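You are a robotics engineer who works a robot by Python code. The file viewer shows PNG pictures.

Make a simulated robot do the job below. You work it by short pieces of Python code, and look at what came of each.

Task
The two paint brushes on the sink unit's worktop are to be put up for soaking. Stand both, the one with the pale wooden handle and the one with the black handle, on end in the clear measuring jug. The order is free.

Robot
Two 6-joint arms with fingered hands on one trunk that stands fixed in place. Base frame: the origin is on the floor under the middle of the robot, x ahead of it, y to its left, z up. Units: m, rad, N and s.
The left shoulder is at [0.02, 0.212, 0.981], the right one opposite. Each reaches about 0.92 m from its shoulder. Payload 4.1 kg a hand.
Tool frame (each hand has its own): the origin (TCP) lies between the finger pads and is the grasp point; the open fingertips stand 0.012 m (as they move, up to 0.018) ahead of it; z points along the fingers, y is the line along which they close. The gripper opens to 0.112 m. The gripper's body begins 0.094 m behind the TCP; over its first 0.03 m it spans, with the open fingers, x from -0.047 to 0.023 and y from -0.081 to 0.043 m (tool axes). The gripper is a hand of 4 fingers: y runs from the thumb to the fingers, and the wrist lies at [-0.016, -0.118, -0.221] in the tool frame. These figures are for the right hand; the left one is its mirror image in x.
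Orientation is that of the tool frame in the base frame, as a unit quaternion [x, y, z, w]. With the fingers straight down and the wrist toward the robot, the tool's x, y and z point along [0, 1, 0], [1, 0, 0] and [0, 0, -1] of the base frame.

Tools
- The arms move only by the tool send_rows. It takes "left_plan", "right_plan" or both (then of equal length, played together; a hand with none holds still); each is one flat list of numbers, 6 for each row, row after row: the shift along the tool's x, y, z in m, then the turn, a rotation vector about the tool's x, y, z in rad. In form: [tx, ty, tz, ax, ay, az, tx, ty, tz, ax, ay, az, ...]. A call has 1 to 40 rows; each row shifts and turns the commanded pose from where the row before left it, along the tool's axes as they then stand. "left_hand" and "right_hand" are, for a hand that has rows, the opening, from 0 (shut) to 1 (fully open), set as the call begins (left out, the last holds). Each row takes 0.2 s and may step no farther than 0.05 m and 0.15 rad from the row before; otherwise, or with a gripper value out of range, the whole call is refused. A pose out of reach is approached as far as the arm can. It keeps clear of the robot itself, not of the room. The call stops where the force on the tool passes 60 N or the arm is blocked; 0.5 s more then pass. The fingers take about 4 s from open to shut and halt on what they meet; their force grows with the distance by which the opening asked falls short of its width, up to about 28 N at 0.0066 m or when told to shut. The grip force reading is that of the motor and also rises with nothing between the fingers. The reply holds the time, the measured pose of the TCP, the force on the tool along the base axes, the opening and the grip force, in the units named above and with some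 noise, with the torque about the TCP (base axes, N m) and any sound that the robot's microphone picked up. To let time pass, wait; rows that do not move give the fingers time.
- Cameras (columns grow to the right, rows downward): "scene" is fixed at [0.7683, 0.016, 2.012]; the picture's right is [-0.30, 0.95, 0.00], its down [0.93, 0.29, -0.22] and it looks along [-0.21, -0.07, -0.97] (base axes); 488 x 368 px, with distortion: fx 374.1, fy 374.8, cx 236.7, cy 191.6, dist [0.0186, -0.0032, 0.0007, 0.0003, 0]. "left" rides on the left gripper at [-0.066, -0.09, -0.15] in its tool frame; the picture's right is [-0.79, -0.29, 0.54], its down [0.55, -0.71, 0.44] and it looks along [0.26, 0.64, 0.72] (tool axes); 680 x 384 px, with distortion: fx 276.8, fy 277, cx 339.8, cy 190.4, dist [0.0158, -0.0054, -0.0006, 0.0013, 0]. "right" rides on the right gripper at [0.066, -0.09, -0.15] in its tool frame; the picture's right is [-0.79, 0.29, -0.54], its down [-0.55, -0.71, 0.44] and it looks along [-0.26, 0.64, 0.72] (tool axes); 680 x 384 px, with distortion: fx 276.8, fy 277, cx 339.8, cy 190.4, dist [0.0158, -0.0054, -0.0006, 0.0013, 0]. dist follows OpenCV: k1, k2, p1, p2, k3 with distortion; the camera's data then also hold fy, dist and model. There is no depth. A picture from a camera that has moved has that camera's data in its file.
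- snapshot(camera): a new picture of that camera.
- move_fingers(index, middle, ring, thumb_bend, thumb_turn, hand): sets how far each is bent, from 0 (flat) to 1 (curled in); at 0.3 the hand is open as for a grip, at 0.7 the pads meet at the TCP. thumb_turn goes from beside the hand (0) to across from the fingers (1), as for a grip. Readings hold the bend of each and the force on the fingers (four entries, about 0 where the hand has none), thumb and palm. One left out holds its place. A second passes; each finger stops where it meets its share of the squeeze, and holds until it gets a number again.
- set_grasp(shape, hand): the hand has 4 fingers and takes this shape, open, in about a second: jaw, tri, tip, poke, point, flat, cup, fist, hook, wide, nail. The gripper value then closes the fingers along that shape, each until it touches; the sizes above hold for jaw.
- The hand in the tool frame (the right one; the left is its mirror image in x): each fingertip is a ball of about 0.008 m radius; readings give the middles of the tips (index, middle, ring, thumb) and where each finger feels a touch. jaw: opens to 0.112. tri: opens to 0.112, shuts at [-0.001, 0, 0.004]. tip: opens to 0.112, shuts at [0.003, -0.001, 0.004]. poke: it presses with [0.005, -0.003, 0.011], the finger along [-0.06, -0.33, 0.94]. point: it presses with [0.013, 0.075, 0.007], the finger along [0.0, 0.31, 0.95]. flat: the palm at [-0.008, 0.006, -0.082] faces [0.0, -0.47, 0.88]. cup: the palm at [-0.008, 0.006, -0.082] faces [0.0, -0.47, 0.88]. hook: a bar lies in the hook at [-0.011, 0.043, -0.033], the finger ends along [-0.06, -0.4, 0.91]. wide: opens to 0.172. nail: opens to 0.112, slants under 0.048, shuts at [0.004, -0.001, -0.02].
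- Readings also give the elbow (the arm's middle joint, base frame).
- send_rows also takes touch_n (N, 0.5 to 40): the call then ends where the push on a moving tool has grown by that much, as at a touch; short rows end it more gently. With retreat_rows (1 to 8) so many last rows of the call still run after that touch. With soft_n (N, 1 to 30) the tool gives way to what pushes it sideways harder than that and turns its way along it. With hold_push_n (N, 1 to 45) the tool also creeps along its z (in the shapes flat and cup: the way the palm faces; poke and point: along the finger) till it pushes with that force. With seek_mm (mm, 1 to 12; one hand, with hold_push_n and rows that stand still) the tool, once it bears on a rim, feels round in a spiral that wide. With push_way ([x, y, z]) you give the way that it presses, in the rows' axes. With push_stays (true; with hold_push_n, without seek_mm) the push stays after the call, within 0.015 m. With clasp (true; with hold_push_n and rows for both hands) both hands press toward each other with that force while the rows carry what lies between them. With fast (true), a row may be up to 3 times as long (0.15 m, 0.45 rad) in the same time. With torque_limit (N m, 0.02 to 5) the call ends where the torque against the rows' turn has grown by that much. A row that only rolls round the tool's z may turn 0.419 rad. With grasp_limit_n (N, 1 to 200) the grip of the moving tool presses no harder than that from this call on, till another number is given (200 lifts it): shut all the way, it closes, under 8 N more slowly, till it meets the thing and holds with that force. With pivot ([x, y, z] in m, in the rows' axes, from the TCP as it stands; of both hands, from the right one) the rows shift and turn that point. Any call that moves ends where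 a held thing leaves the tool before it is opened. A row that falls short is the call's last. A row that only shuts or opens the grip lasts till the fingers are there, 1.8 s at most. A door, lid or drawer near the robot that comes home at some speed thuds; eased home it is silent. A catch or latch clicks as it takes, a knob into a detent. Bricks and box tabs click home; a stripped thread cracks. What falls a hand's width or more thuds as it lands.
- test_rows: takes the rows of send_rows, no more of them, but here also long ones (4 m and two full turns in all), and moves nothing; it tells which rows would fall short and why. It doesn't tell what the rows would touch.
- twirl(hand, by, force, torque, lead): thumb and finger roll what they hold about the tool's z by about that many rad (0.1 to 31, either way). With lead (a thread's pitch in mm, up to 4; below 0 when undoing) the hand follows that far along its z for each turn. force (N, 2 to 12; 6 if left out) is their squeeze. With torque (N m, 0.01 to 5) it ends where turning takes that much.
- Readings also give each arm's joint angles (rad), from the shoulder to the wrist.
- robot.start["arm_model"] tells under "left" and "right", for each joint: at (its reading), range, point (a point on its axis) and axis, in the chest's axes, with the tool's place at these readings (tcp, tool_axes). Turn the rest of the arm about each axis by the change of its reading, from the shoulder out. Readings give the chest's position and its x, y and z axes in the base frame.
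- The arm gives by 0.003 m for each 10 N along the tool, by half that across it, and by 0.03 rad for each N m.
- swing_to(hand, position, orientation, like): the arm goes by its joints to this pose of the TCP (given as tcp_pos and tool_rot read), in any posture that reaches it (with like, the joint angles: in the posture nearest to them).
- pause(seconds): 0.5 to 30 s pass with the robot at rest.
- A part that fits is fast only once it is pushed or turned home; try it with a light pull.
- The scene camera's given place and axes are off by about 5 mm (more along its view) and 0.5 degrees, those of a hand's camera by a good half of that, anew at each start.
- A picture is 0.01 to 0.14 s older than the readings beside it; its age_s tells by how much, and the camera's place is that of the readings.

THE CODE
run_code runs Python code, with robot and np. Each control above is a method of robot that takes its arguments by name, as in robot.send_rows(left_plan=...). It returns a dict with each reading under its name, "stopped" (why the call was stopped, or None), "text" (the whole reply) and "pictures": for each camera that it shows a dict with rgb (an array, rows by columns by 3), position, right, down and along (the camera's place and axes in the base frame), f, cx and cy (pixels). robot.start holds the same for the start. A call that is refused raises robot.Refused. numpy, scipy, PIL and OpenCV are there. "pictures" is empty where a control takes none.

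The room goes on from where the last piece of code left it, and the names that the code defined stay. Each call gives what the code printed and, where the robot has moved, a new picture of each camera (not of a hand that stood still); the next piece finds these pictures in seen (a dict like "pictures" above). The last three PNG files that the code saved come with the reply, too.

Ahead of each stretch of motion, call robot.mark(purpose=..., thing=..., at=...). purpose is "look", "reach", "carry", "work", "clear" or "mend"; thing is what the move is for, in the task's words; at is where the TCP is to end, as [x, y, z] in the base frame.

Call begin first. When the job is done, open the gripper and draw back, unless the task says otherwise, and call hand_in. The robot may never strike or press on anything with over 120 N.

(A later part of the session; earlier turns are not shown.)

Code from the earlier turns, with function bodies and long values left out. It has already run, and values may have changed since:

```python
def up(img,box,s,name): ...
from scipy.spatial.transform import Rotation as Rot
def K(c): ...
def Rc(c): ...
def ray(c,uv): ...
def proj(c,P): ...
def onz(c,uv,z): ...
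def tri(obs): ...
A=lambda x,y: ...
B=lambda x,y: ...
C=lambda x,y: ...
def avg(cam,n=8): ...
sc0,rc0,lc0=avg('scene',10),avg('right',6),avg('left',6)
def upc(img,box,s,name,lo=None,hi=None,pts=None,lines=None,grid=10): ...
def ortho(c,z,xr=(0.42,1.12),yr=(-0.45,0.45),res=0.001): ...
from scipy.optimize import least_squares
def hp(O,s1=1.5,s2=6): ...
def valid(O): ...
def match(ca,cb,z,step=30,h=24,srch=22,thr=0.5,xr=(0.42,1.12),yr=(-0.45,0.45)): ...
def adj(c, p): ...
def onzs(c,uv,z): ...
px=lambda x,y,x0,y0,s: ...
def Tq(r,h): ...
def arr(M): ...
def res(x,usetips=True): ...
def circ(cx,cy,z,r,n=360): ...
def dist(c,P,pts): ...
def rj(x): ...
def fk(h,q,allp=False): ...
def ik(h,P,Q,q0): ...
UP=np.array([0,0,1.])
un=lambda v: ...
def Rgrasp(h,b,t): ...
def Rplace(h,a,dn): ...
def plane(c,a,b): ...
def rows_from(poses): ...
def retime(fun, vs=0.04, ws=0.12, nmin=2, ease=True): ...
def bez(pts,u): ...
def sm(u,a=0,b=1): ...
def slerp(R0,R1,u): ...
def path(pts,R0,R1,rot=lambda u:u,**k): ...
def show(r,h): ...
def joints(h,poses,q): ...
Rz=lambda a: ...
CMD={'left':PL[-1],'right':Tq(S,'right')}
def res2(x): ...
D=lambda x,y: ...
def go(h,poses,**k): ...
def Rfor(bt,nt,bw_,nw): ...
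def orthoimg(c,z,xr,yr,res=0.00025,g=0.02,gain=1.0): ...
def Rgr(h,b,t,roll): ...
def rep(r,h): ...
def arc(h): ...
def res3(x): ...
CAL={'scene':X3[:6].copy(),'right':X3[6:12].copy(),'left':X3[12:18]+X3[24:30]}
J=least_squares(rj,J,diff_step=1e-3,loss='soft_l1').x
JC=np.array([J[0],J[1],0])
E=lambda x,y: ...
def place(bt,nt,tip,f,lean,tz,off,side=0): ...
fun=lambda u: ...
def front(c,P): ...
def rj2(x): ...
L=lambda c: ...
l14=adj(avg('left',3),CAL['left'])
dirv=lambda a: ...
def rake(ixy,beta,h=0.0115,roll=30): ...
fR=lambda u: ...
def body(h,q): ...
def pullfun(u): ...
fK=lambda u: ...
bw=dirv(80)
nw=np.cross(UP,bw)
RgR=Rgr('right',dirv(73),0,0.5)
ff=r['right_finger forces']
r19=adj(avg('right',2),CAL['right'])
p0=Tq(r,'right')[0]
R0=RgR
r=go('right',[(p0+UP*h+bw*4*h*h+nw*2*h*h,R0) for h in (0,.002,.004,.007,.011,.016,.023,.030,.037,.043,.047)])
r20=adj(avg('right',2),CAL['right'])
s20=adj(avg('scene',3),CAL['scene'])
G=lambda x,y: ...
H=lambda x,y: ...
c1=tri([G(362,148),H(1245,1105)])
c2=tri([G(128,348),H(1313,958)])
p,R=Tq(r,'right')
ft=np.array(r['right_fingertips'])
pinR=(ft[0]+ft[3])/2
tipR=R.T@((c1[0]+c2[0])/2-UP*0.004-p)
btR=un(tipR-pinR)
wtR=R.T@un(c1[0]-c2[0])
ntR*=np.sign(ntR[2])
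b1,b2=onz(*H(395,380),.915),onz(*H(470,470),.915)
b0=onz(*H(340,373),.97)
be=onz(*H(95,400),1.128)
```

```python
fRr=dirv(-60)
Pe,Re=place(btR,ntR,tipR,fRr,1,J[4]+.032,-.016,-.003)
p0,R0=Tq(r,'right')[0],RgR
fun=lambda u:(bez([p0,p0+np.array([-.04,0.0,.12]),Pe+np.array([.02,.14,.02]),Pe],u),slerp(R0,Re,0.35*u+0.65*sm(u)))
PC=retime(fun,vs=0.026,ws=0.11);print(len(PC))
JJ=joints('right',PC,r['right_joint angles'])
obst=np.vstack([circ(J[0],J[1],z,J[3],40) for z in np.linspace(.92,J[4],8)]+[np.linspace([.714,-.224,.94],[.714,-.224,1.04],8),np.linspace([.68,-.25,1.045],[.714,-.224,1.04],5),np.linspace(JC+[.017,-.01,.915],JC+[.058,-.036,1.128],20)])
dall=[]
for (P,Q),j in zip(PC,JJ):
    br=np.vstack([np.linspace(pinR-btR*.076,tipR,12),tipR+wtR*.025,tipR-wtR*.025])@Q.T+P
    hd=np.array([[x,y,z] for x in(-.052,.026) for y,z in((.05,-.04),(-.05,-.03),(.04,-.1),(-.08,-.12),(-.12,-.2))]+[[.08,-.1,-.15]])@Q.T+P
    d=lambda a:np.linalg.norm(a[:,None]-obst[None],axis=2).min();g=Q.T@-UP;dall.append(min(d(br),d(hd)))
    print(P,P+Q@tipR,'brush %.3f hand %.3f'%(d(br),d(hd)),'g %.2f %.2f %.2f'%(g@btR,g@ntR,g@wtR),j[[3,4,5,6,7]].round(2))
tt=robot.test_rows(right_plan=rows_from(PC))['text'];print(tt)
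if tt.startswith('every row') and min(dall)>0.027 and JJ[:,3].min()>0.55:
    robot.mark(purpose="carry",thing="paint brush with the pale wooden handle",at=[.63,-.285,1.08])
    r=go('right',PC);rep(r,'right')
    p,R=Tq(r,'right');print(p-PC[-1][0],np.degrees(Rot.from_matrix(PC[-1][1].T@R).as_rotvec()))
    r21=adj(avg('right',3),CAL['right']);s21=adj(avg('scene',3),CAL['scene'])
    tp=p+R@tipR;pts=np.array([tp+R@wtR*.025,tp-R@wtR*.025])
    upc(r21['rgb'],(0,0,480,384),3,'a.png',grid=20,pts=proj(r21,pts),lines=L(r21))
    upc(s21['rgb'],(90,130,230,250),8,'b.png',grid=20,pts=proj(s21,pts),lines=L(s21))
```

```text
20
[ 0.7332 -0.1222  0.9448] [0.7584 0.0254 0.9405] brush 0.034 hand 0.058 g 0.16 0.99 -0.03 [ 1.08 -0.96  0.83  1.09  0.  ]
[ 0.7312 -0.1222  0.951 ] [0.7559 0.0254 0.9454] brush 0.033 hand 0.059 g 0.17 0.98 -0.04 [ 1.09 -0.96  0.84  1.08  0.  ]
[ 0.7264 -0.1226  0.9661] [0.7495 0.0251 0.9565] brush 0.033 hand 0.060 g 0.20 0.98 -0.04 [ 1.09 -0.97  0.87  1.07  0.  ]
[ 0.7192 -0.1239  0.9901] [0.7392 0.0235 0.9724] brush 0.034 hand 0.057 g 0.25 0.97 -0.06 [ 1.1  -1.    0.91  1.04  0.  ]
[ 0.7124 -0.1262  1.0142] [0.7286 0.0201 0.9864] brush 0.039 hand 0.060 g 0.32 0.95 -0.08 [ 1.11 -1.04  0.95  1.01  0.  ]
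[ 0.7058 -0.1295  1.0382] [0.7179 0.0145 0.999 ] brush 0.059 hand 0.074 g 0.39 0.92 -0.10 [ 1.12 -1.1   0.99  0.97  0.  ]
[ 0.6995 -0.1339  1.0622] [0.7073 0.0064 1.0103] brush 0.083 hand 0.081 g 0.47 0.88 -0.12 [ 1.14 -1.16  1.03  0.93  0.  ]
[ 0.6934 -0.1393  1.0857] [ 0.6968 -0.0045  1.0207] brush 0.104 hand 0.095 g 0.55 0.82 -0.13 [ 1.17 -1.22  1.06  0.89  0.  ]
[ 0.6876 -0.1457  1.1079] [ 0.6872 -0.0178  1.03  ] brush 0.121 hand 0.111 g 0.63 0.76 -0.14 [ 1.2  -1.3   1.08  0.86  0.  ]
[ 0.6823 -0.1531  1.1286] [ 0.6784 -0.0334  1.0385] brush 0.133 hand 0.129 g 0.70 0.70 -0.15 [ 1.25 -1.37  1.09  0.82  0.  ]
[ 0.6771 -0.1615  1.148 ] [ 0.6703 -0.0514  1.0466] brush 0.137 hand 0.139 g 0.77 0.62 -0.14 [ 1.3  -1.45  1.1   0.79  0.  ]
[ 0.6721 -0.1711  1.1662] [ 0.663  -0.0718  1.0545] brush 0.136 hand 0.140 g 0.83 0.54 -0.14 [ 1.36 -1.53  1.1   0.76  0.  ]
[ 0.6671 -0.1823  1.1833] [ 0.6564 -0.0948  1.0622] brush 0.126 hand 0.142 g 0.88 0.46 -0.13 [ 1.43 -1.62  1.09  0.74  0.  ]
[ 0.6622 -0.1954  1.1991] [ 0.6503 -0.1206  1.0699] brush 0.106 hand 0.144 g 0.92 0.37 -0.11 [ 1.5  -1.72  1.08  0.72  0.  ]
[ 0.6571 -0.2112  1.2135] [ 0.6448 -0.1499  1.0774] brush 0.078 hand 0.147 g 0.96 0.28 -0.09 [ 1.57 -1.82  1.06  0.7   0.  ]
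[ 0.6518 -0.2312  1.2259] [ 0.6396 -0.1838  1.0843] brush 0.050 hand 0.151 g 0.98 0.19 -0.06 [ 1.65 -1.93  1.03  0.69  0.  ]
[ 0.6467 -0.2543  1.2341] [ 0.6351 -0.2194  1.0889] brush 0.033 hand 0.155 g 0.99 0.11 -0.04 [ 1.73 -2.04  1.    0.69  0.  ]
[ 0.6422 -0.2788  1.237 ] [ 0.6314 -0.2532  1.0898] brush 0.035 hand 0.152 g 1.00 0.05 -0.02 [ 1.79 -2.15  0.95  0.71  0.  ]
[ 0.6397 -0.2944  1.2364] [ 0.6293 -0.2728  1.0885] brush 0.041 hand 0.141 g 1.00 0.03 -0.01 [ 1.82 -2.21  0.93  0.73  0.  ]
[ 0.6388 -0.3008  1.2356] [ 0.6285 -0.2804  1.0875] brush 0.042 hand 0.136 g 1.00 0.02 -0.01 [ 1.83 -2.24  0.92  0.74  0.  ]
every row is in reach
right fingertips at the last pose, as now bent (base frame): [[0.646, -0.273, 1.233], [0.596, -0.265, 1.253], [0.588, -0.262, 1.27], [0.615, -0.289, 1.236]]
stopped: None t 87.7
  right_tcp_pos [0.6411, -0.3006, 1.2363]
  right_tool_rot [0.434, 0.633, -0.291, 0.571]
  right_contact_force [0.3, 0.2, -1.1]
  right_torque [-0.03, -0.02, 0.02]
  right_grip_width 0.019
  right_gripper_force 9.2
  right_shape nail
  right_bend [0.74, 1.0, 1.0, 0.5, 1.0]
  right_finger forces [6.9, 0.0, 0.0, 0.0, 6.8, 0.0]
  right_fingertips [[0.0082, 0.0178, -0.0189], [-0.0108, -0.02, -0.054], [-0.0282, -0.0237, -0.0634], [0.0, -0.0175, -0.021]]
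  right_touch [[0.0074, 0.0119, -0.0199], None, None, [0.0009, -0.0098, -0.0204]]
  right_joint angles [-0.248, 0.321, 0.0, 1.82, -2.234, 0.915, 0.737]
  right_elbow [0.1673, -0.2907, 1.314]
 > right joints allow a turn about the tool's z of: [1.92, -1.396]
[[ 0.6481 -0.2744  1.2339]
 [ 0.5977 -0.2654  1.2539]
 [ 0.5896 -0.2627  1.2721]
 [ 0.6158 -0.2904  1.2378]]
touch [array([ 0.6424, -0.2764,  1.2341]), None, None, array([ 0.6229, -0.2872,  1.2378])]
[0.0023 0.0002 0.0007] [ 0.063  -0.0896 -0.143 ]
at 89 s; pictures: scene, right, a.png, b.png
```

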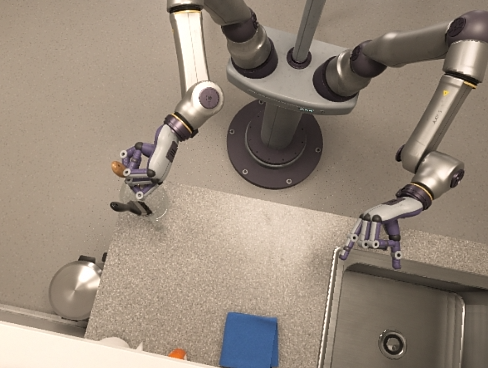

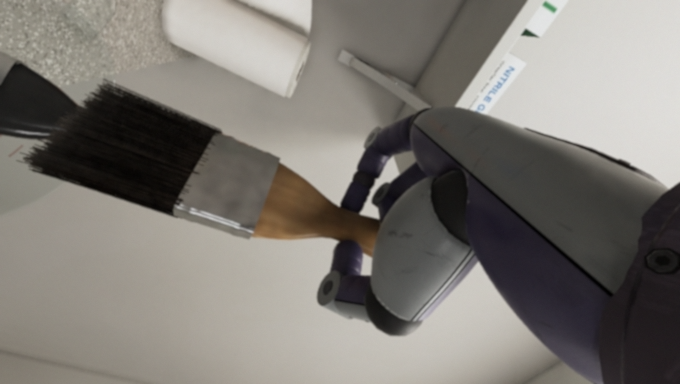

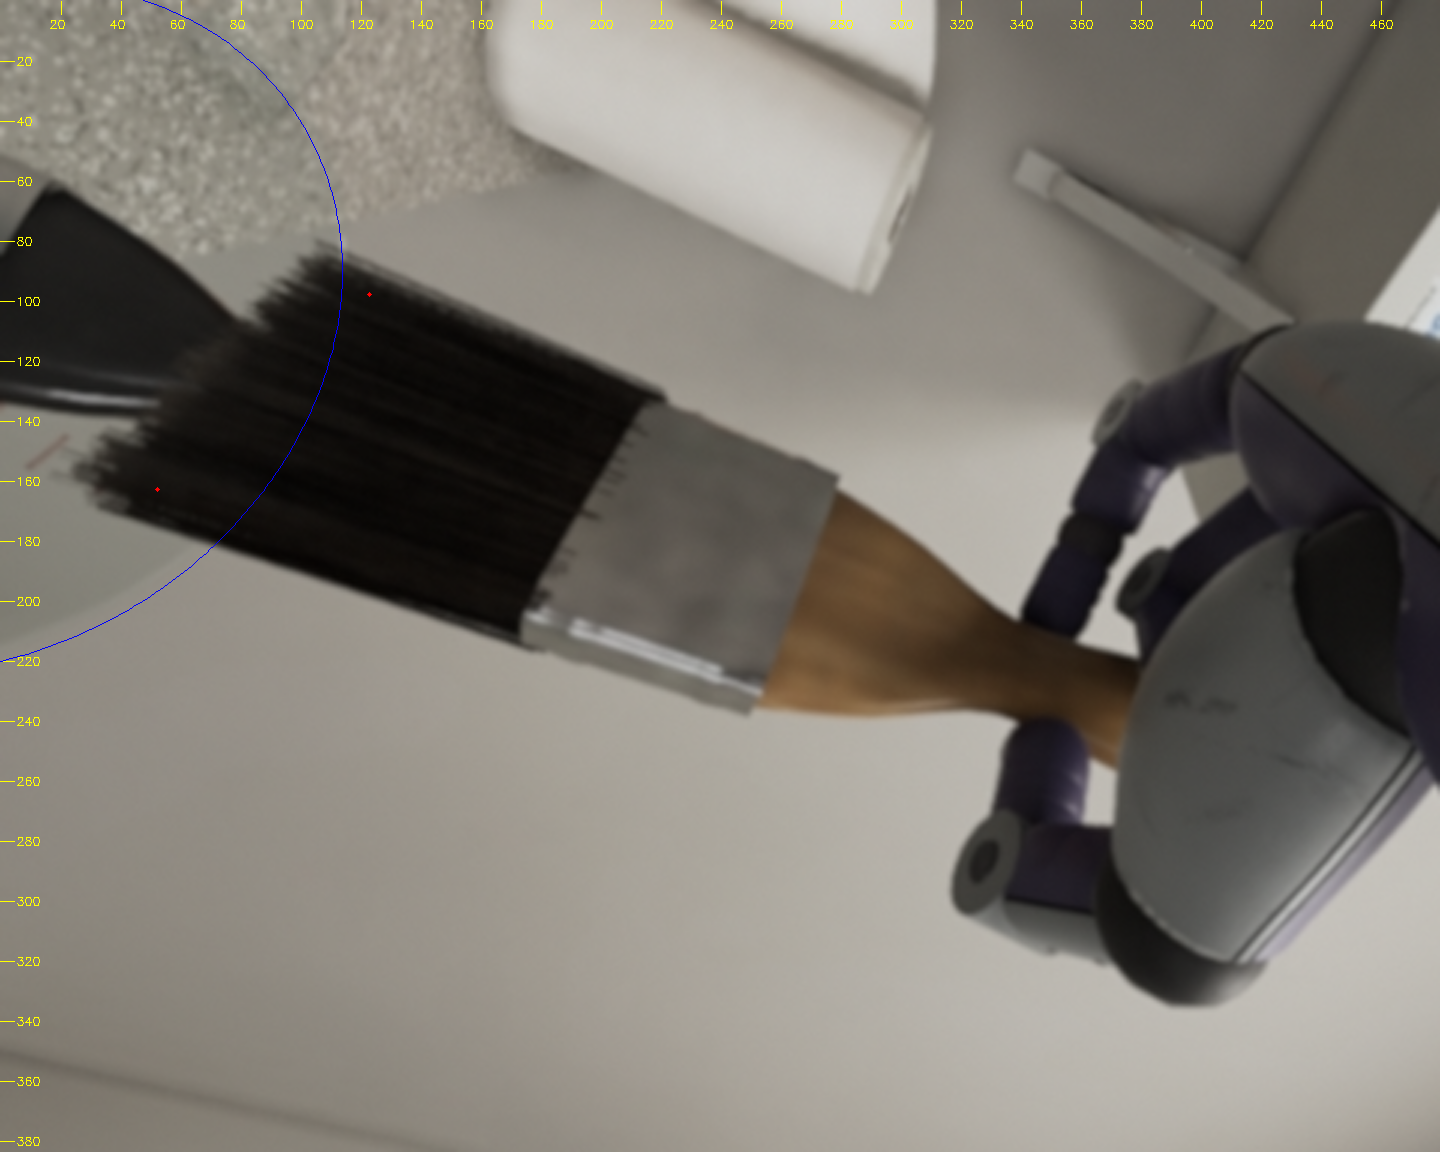

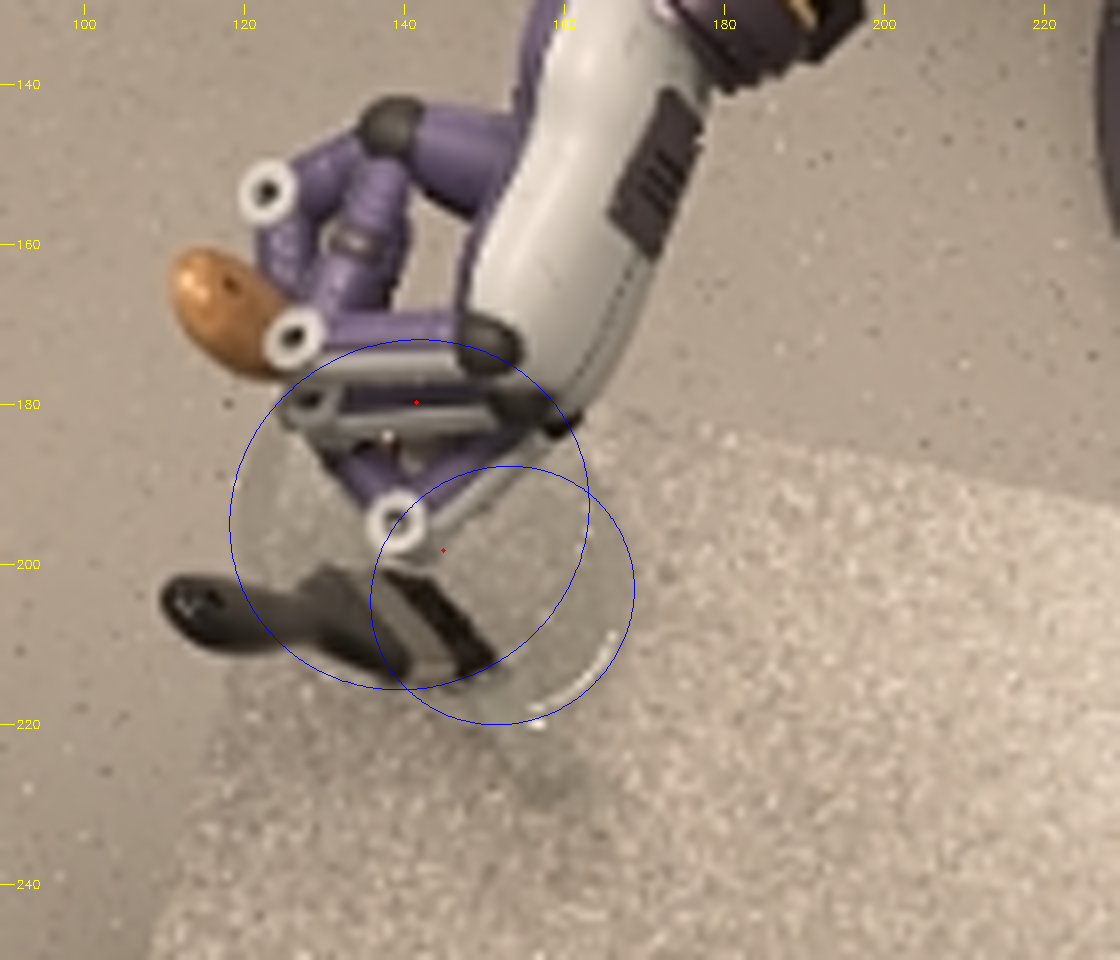

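```python
pa,Ra=np.array([0.7332,-0.1222,0.9448]),RgR
cT=np.array([Ra.T@(c1[0]-pa),Ra.T@(c2[0]-pa)])
def onplane(c,uv,P0,n):
    o,d=ray(c,uv);return o+d*((P0-o)@n)/(d@n)
old=[(362,148),(128,348),(838,360),(750,578)];new=[(325,240),(68,472),(838,480),(752,708)]
P0=pa+Ra@(pinR-ntR*.004)
fT=np.array([Ra.T@(onplane(*G(*o),P0,Ra@ntR)-pa) for o in old])
p,R=Tq(r,'right');ob=np.array([px(*n_,0,0,3) for n_ in new])
sfit=least_squares(lambda v:(proj(r21,(Rot.from_rotvec(v).apply(fT-pinR)+pinR)@R.T+p)-ob).ravel(),np.zeros(3));print(np.degrees(sfit.x),sfit.fun.round(1))
dR=Rot.from_rotvec(sfit.x).as_matrix();tip2=pinR+dR@(tipR-pinR);bt2,nt2,wt2=dR@btR,dR@ntR,dR@wtR
print('tip now',p+R@tip2-JC,R@bt2)
fRr=dirv(-58)
Pf,Rf=place(bt2,nt2,tip2,fRr,-5,.931,-.015,-.001)
print('pinch',Pf+Rf@pinR,'tool z',Rf[:,2],'tool y',Rf[:,1])
low={'index tip':([.008,.018,-.019],.009),'index PIP':([.013,.055,-.045],.011),'index MCP':([.012,.025,-.088],.013),'thumb IP':([.001,-.045,-.033],.012),'thumb MCP':([.008,-.042,-.07],.015),'thumb base':([.008,-.02,-.10],.018),'camera':([.066,-.09,-.15],.02)}
for k,(v,rad) in low.items():
    w=Pf+Rf@v;print(k,'over rim %.3f'%(w[2]-rad-J[4]),'radius %.3f'%np.linalg.norm(w[:2]-J[:2]))
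p0,R0=p,CMD['right'][1];t0=p0+R0@tip2;t1=Pf+Rf@tip2
def fD(u):
    Q=slerp(R0,Rf,sm(u));return bez([t0,t1+UP*.12,t1+UP*.06,t1],u)-Q@tip2,Q
PD=retime(fD,vs=0.018);print(len(PD));JJ=joints('right',PD,r['right_joint angles']);print(JJ[[0,len(PD)//2,-1]])
print(robot.test_rows(right_plan=rows_from(PD))['text'])
```

```text
[-0.0845  5.1695 -2.7061] [-1.3  0.3  1.5 -0.8  0.2 -0.   2.7  1.4]
tip now [-0.0206  0.0205  1.0892] [-0.0925  0.0687 -0.9933]
pinch [ 0.6235 -0.2697  1.0778] tool z [ 0.4963 -0.8681  0.0128] tool y [0.8527 0.4901 0.1807]
index tip over rim 0.013 radius 0.031
index PIP over rim 0.012 radius 0.075
index MCP over rim 0.005 radius 0.099
thumb IP over rim 0.005 radius 0.062
thumb MCP over rim -0.005 radius 0.089
thumb base over rim -0.004 radius 0.110
camera over rim -0.076 radius 0.176
12
[[-0.2469  0.3213  0.      1.8181 -2.2352  0.9121  0.7386  0.    ]
 [-0.1364  0.4246  0.      2.0342 -2.5885  1.1713  1.0659  0.    ]
 [-0.071   0.5609  0.      2.1395 -2.728   1.4175  1.2005  0.    ]]
every row is in reach
right fingertips at the last pose, as now bent (base frame): [[0.636, -0.261, 1.076], [0.586, -0.251, 1.088], [0.575, -0.246, 1.103], [0.606, -0.277, 1.078]]
at 91 s; pictures: scene
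```

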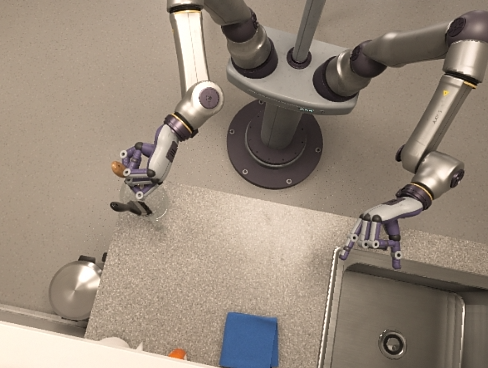

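```python
Rf2=Rot.from_rotvec(fRr*np.radians(-3)).as_matrix()@Rf
if Rf2[2,1]>Rf[2,1]: Rf2=Rot.from_rotvec(fRr*np.radians(3)).as_matrix()@Rf
Rf=Rf2;t1=t1-UP*0.0015-np.cross(UP,fRr)*0.002;Pf=t1-Rf@tip2
print('pinch',Pf+Rf@pinR,Rf[:,1])
for k,(v,rad) in low.items():
    w=Pf+Rf@v;print(k,'over rim %.3f'%(w[2]-rad-J[4]),'radius %.3f'%np.linalg.norm(w[:2]-J[:2]))
PD=retime(fD,vs=0.018)
robot.mark(purpose="carry",thing="paint brush with the pale wooden handle",at=[float(v) for v in Pf])
r=go('right',PD);rep(r,'right')
p,R=Tq(r,'right');print(p-Pf)
r22=adj(avg('right',3),CAL['right']);s22=adj(avg('scene',3),CAL['scene'])
tp=p+R@tip2;pts=np.array([tp+R@wt2*.025,tp-R@wt2*.025])
upc(r22['rgb'],(0,0,480,384),3,'a.png',grid=20,pts=proj(r22,pts),lines=L(r22))
upc(s22['rgb'],(90,130,230,250),8,'b.png',grid=20,pts=proj(s22,pts),lines=L(s22))
```

```text
pinch [ 0.6283 -0.2667  1.0761] [0.8596 0.4944 0.129 ]
index tip over rim 0.010 radius 0.035
index PIP over rim 0.008 radius 0.079
index MCP over rim 0.002 radius 0.100
thumb IP over rim 0.006 radius 0.059
thumb MCP over rim -0.004 radius 0.087
thumb base over rim -0.005 radius 0.109
camera over rim -0.074 radius 0.175
stopped: None t 94.2
  right_tcp_pos [0.6359, -0.2831, 1.0803]
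  right_tool_rot [0.389, 0.583, -0.317, 0.64]
  right_contact_force [-0.4, -0.1, 0.5]
  right_torque [-0.03, 0.02, -0.04]
  right_grip_width 0.0187
  right_gripper_force 9.1
  right_shape nail
  right_bend [0.74, 1.0, 1.0, 0.5, 1.0]
  right_finger forces [7.2, 0.0, 0.1, 0.0, 7.1, 0.0]
  right_fingertips [[0.0083, 0.0156, -0.0194], [-0.0108, -0.02, -0.054], [-0.0282, -0.0237, -0.0634], [0.0, -0.0175, -0.021]]
  right_touch [[0.0067, 0.0111, -0.0195], None, None, [0.0009, -0.0108, -0.0213]]
  right_joint angles [-0.082, 0.564, 0.0, 2.126, -2.709, 1.384, 1.145]
  right_elbow [0.2467, -0.2943, 1.2659]
 > right joints allow a turn about the tool's z of: [0.873, -2.793]
[[ 0.6406 -0.2581  1.0737]
 [ 0.5905 -0.2468  1.0874]
 [ 0.5805 -0.2413  1.104 ]
 [ 0.6104 -0.2736  1.0777]]
touch [array([ 0.6365, -0.2604,  1.0747]), None, None, array([ 0.6161, -0.27  ,  1.0776])]
[-0.0016  0.0011 -0.0004]
at 96 s; pictures: scene, right, a.png, b.png
```

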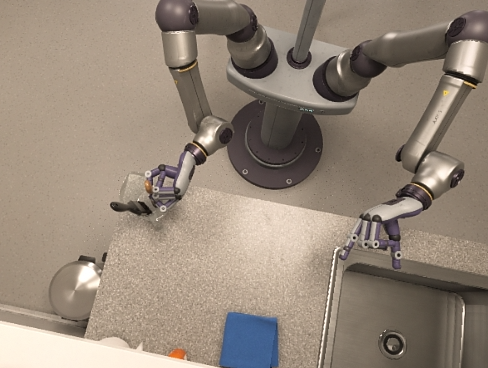

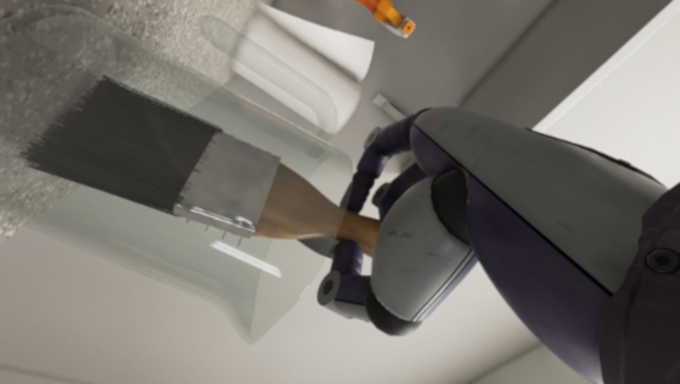

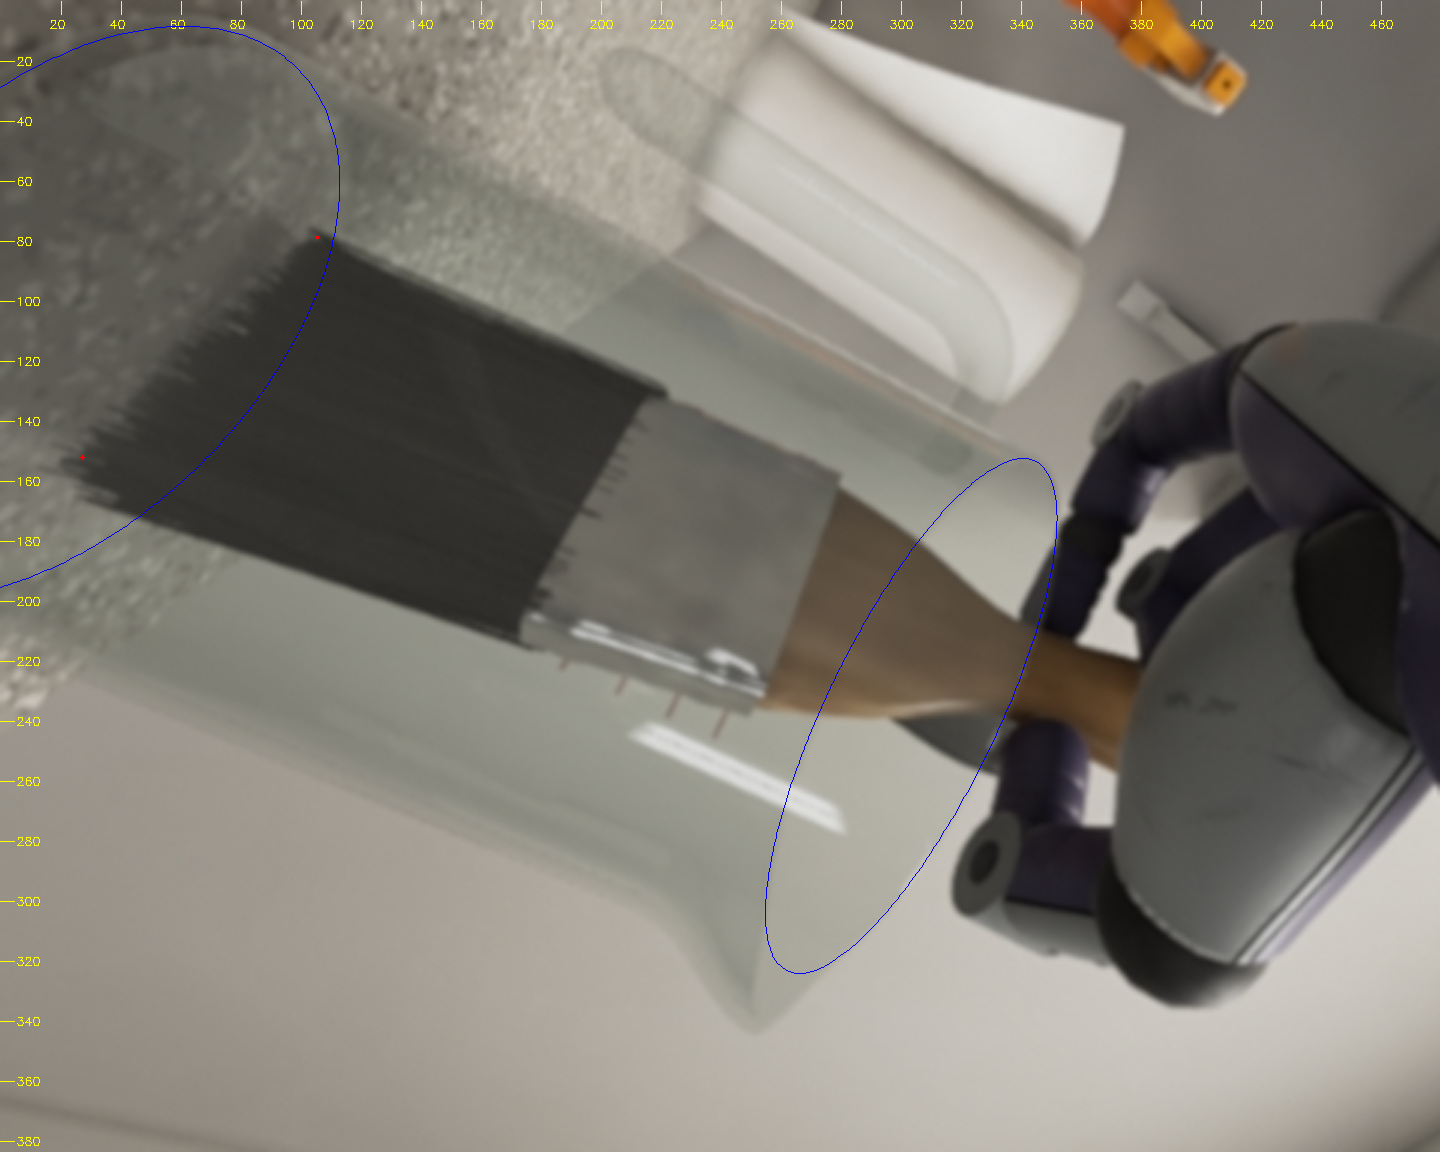

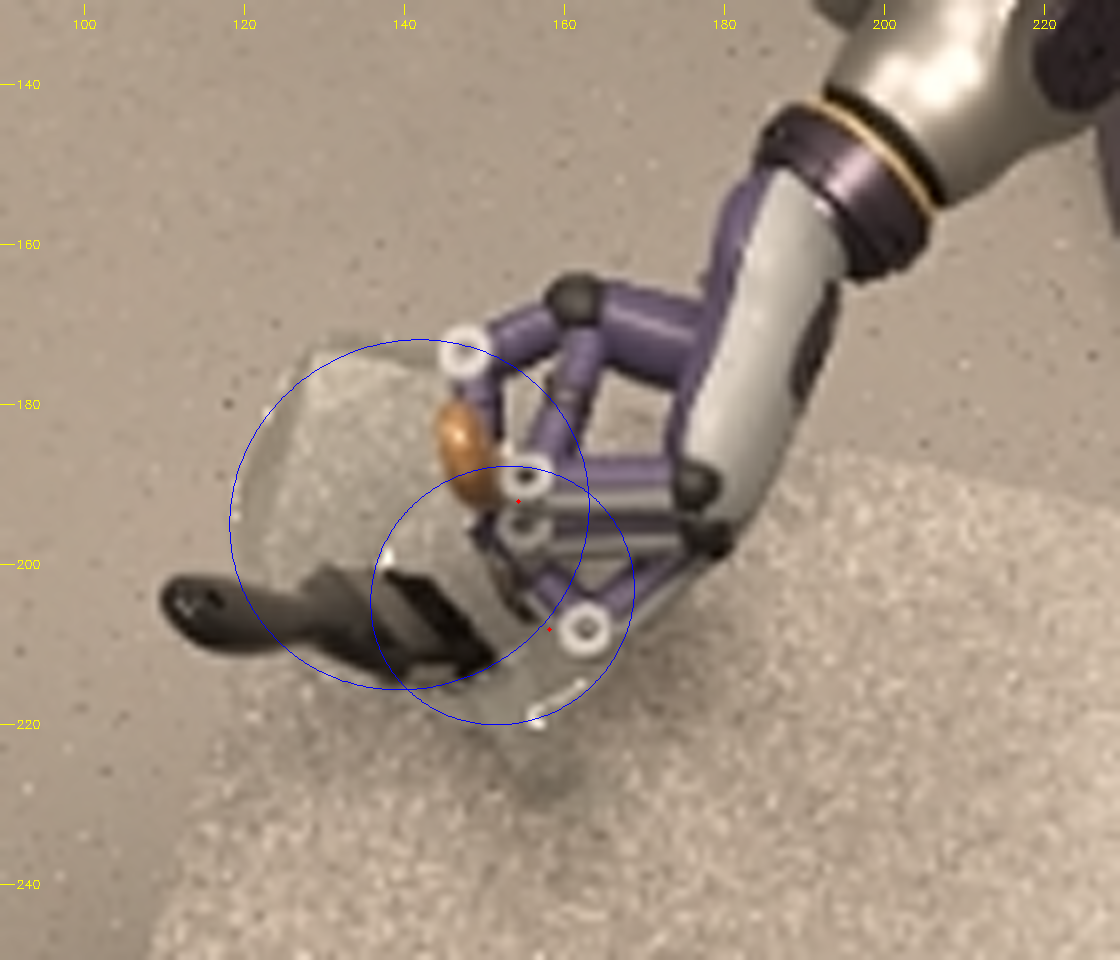

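```python
robot.mark(purpose="clear",thing="paint brush with the pale wooden handle",at=[0.53,-0.17,1.22])
r=robot.send_rows(right_plan=[0.]*6,right_hand=0.42);rep(r,'right')
r23=adj(avg('right',2),CAL['right']);s23=adj(avg('scene',3),CAL['scene'])
upc(r23['rgb'],(0,0,480,384),3,'a.png',grid=20,lines=L(r23))
upc(s23['rgb'],(90,130,230,250),8,'b.png',grid=20,lines=L(s23))
```

```text
stopped: None t 97.5
  right_tcp_pos [0.6362, -0.2835, 1.0804]
  right_tool_rot [0.389, 0.583, -0.317, 0.639]
  right_contact_force [-0.2, -0.4, 0.3]
  right_mean force [-0.04, -0.01, -0.54]
  right_torque [0.01, 0.0, -0.03]
  right_grip_width 0.0474
  right_gripper_force 0.0
  right_shape nail
  right_bend [0.62, 0.92, 0.94, 0.42, 1.0]
  right_finger forces [0.0, 0.0, 0.0, 0.1, 0.1, 0.0]
  right_fingertips [[0.0098, 0.0298, -0.0201], [-0.0104, -0.0155, -0.0377], [-0.0264, -0.0225, -0.0471], [0.0001, -0.031, -0.0165]]
  right_joint angles [-0.084, 0.564, 0.0, 2.126, -2.707, 1.382, 1.143]
  right_elbow [0.2505, -0.2971, 1.264]
 > right joints allow a turn about the tool's z of: [0.873, -2.793]
[[ 0.6529 -0.2508  1.0741]
 [ 0.6029 -0.259   1.0881]
 [ 0.5903 -0.2551  1.1029]
 [ 0.6014 -0.2846  1.0761]]
at 99 s; pictures: scene, right, a.png, b.png
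```

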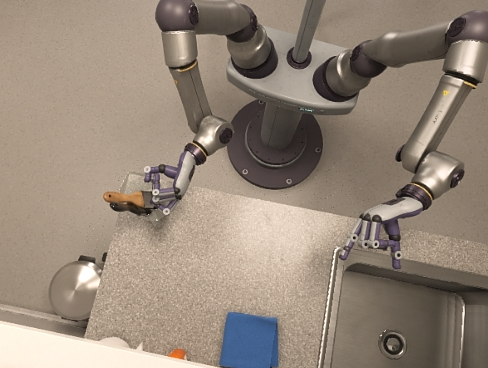

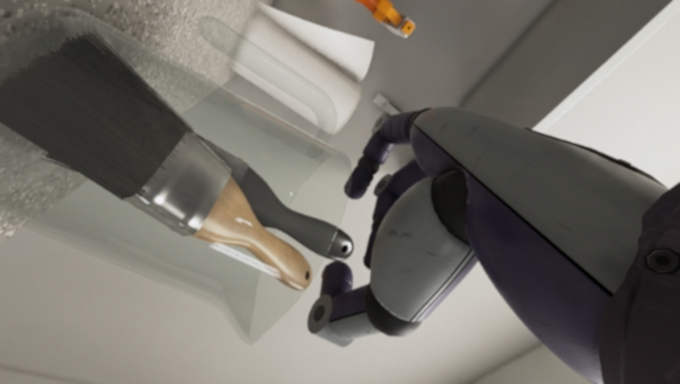

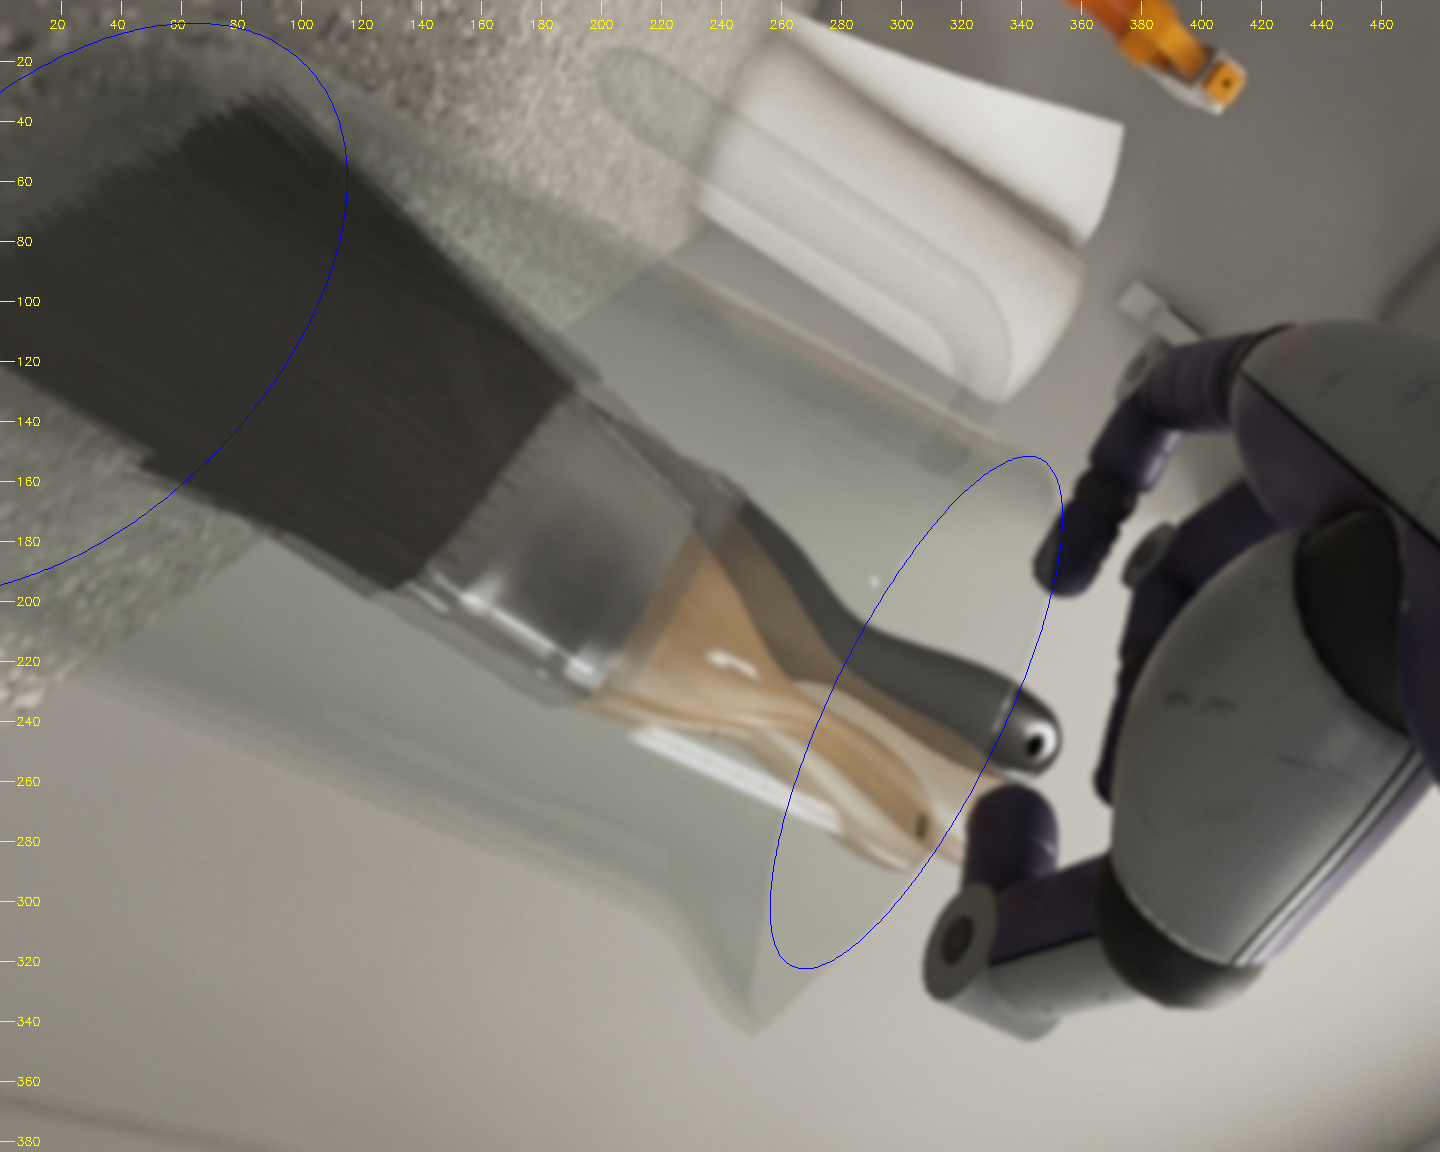

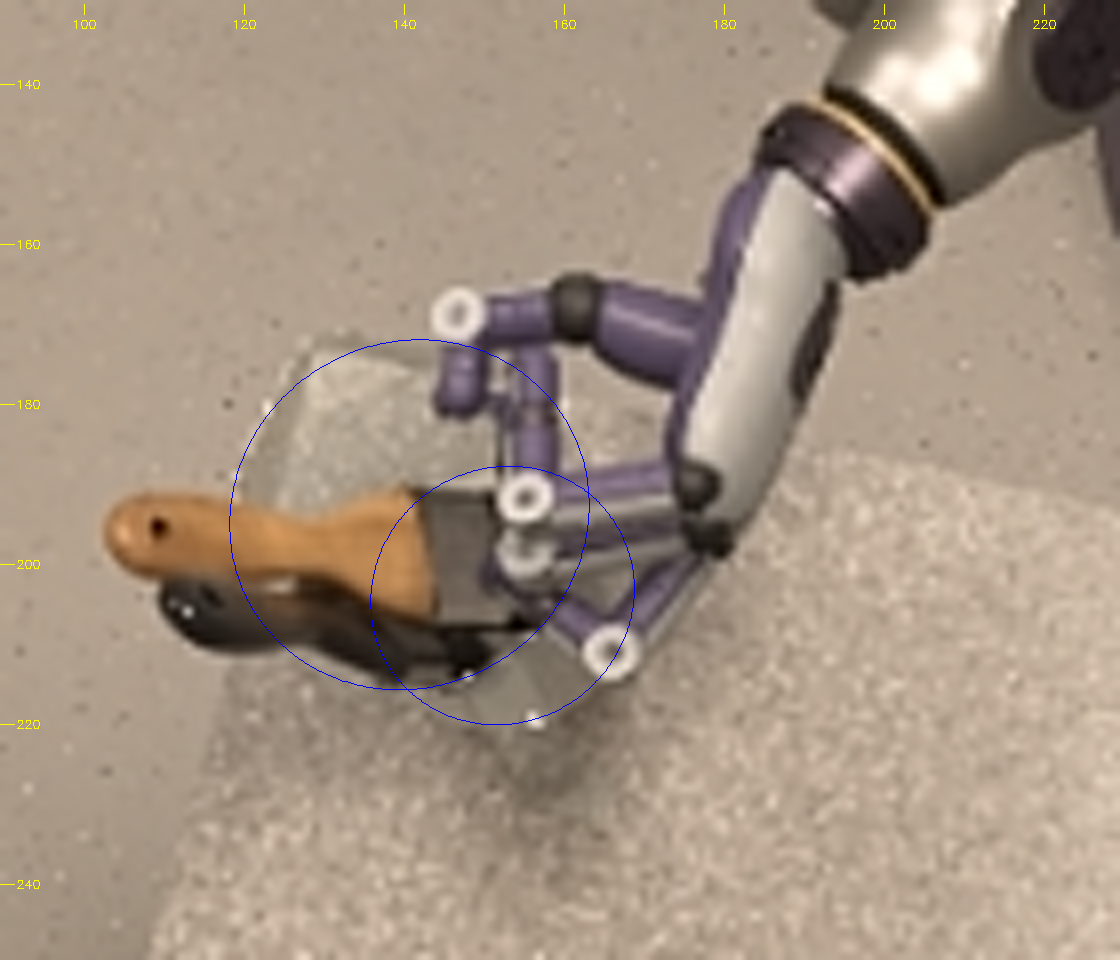

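```python
p0,R0=Tq(r,'right')[0],CMD['right'][1]
Pz=p0+np.array([-.085,.10,.12]);Rzz=Rplace('right',np.radians(-60),np.radians(15))
PZ=path([p0,p0-fRr*0.06+UP*0.035,Pz],R0,Rzz,vs=0.035)
JJ=joints('right',PZ,r['right_joint angles']);print(JJ)
tt=robot.test_rows(right_plan=rows_from(PZ))['text'];print(tt)
if tt.startswith('every row'):
    robot.mark(purpose="clear",thing="paint brush with the pale wooden handle",at=[float(v) for v in Pz])
    r=go('right',PZ,right_hand=1.0);rep(r,'right')
    r24=adj(avg('right',3),CAL['right']);s24=adj(avg('scene',4),CAL['scene'])
    upc(r24['rgb'],(0,0,480,384),3,'a.png',grid=20,lines=L(r24))
    upc(s24['rgb'],(90,150,190,250),11,'b.png',grid=20,lines=L(s24))
    mix=np.stack([sc0['rgb'].mean(-1),s24['rgb'].mean(-1),s24['rgb'].mean(-1)],-1);upc(mix,(0,140,488,368),3,'c.png',grid=0)
```

```text
[[-0.0837  0.5628  0.      2.1251 -2.704   1.3804  1.1455  0.    ]
 [-0.1065  0.5457  0.      2.1344 -2.673   1.3626  1.1348  0.    ]
 [-0.162   0.5045  0.      2.1516 -2.5963  1.3194  1.1041  0.    ]
 [-0.25    0.4423  0.      2.1646 -2.4697  1.2541  1.0416  0.    ]
 [-0.3379  0.3862  0.      2.1609 -2.336   1.1985  0.962   0.    ]
 [-0.4255  0.338   0.      2.1412 -2.1957  1.1574  0.8672  0.    ]
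 [-0.5121  0.2989  0.      2.1058 -2.0515  1.1345  0.7603  0.    ]
 [-0.5657  0.2794  0.      2.0755 -1.9608  1.13    0.6889  0.    ]
 [-0.5875  0.2725  0.      2.0612 -1.924   1.1305  0.659   0.    ]]
every row is in reach
right fingertips at the last pose, as now bent (base frame): [[0.566, -0.15, 1.195], [0.522, -0.165, 1.219], [0.514, -0.162, 1.237], [0.516, -0.185, 1.204]]
stopped: None t 102.9
  right_tcp_pos [0.5502, -0.1835, 1.1999]
  right_tool_rot [0.394, 0.686, -0.305, 0.53]
  right_contact_force [-0.3, -0.4, -1.0]
  right_torque [0.01, 0.01, -0.01]
  right_grip_width 0.11
  right_gripper_force 0.2
  right_shape nail
  right_bend [0.3, 0.91, 0.94, 0.21, 0.98]
  right_finger forces [0.1, 0.1, 0.0, 0.0, 0.0, 0.0]
  right_fingertips [[0.0119, 0.0625, 0.0036], [-0.0106, -0.0162, -0.0349], [-0.0272, -0.0205, -0.046], [-0.0002, -0.0657, 0.0024]]
  right_joint angles [-0.585, 0.271, 0.0, 2.068, -1.932, 1.129, 0.66]
  right_elbow [0.1328, -0.2628, 1.3343]
 > right joints allow a turn about the tool's z of: [1.222, -1.92]
[[ 0.6044 -0.1525  1.1874]
 [ 0.5206 -0.1648  1.219 ]
 [ 0.5136 -0.1613  1.2378]
 [ 0.4946 -0.2186  1.1995]]
at 105 s; pictures: scene, right, a.png, b.png, c.png
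```

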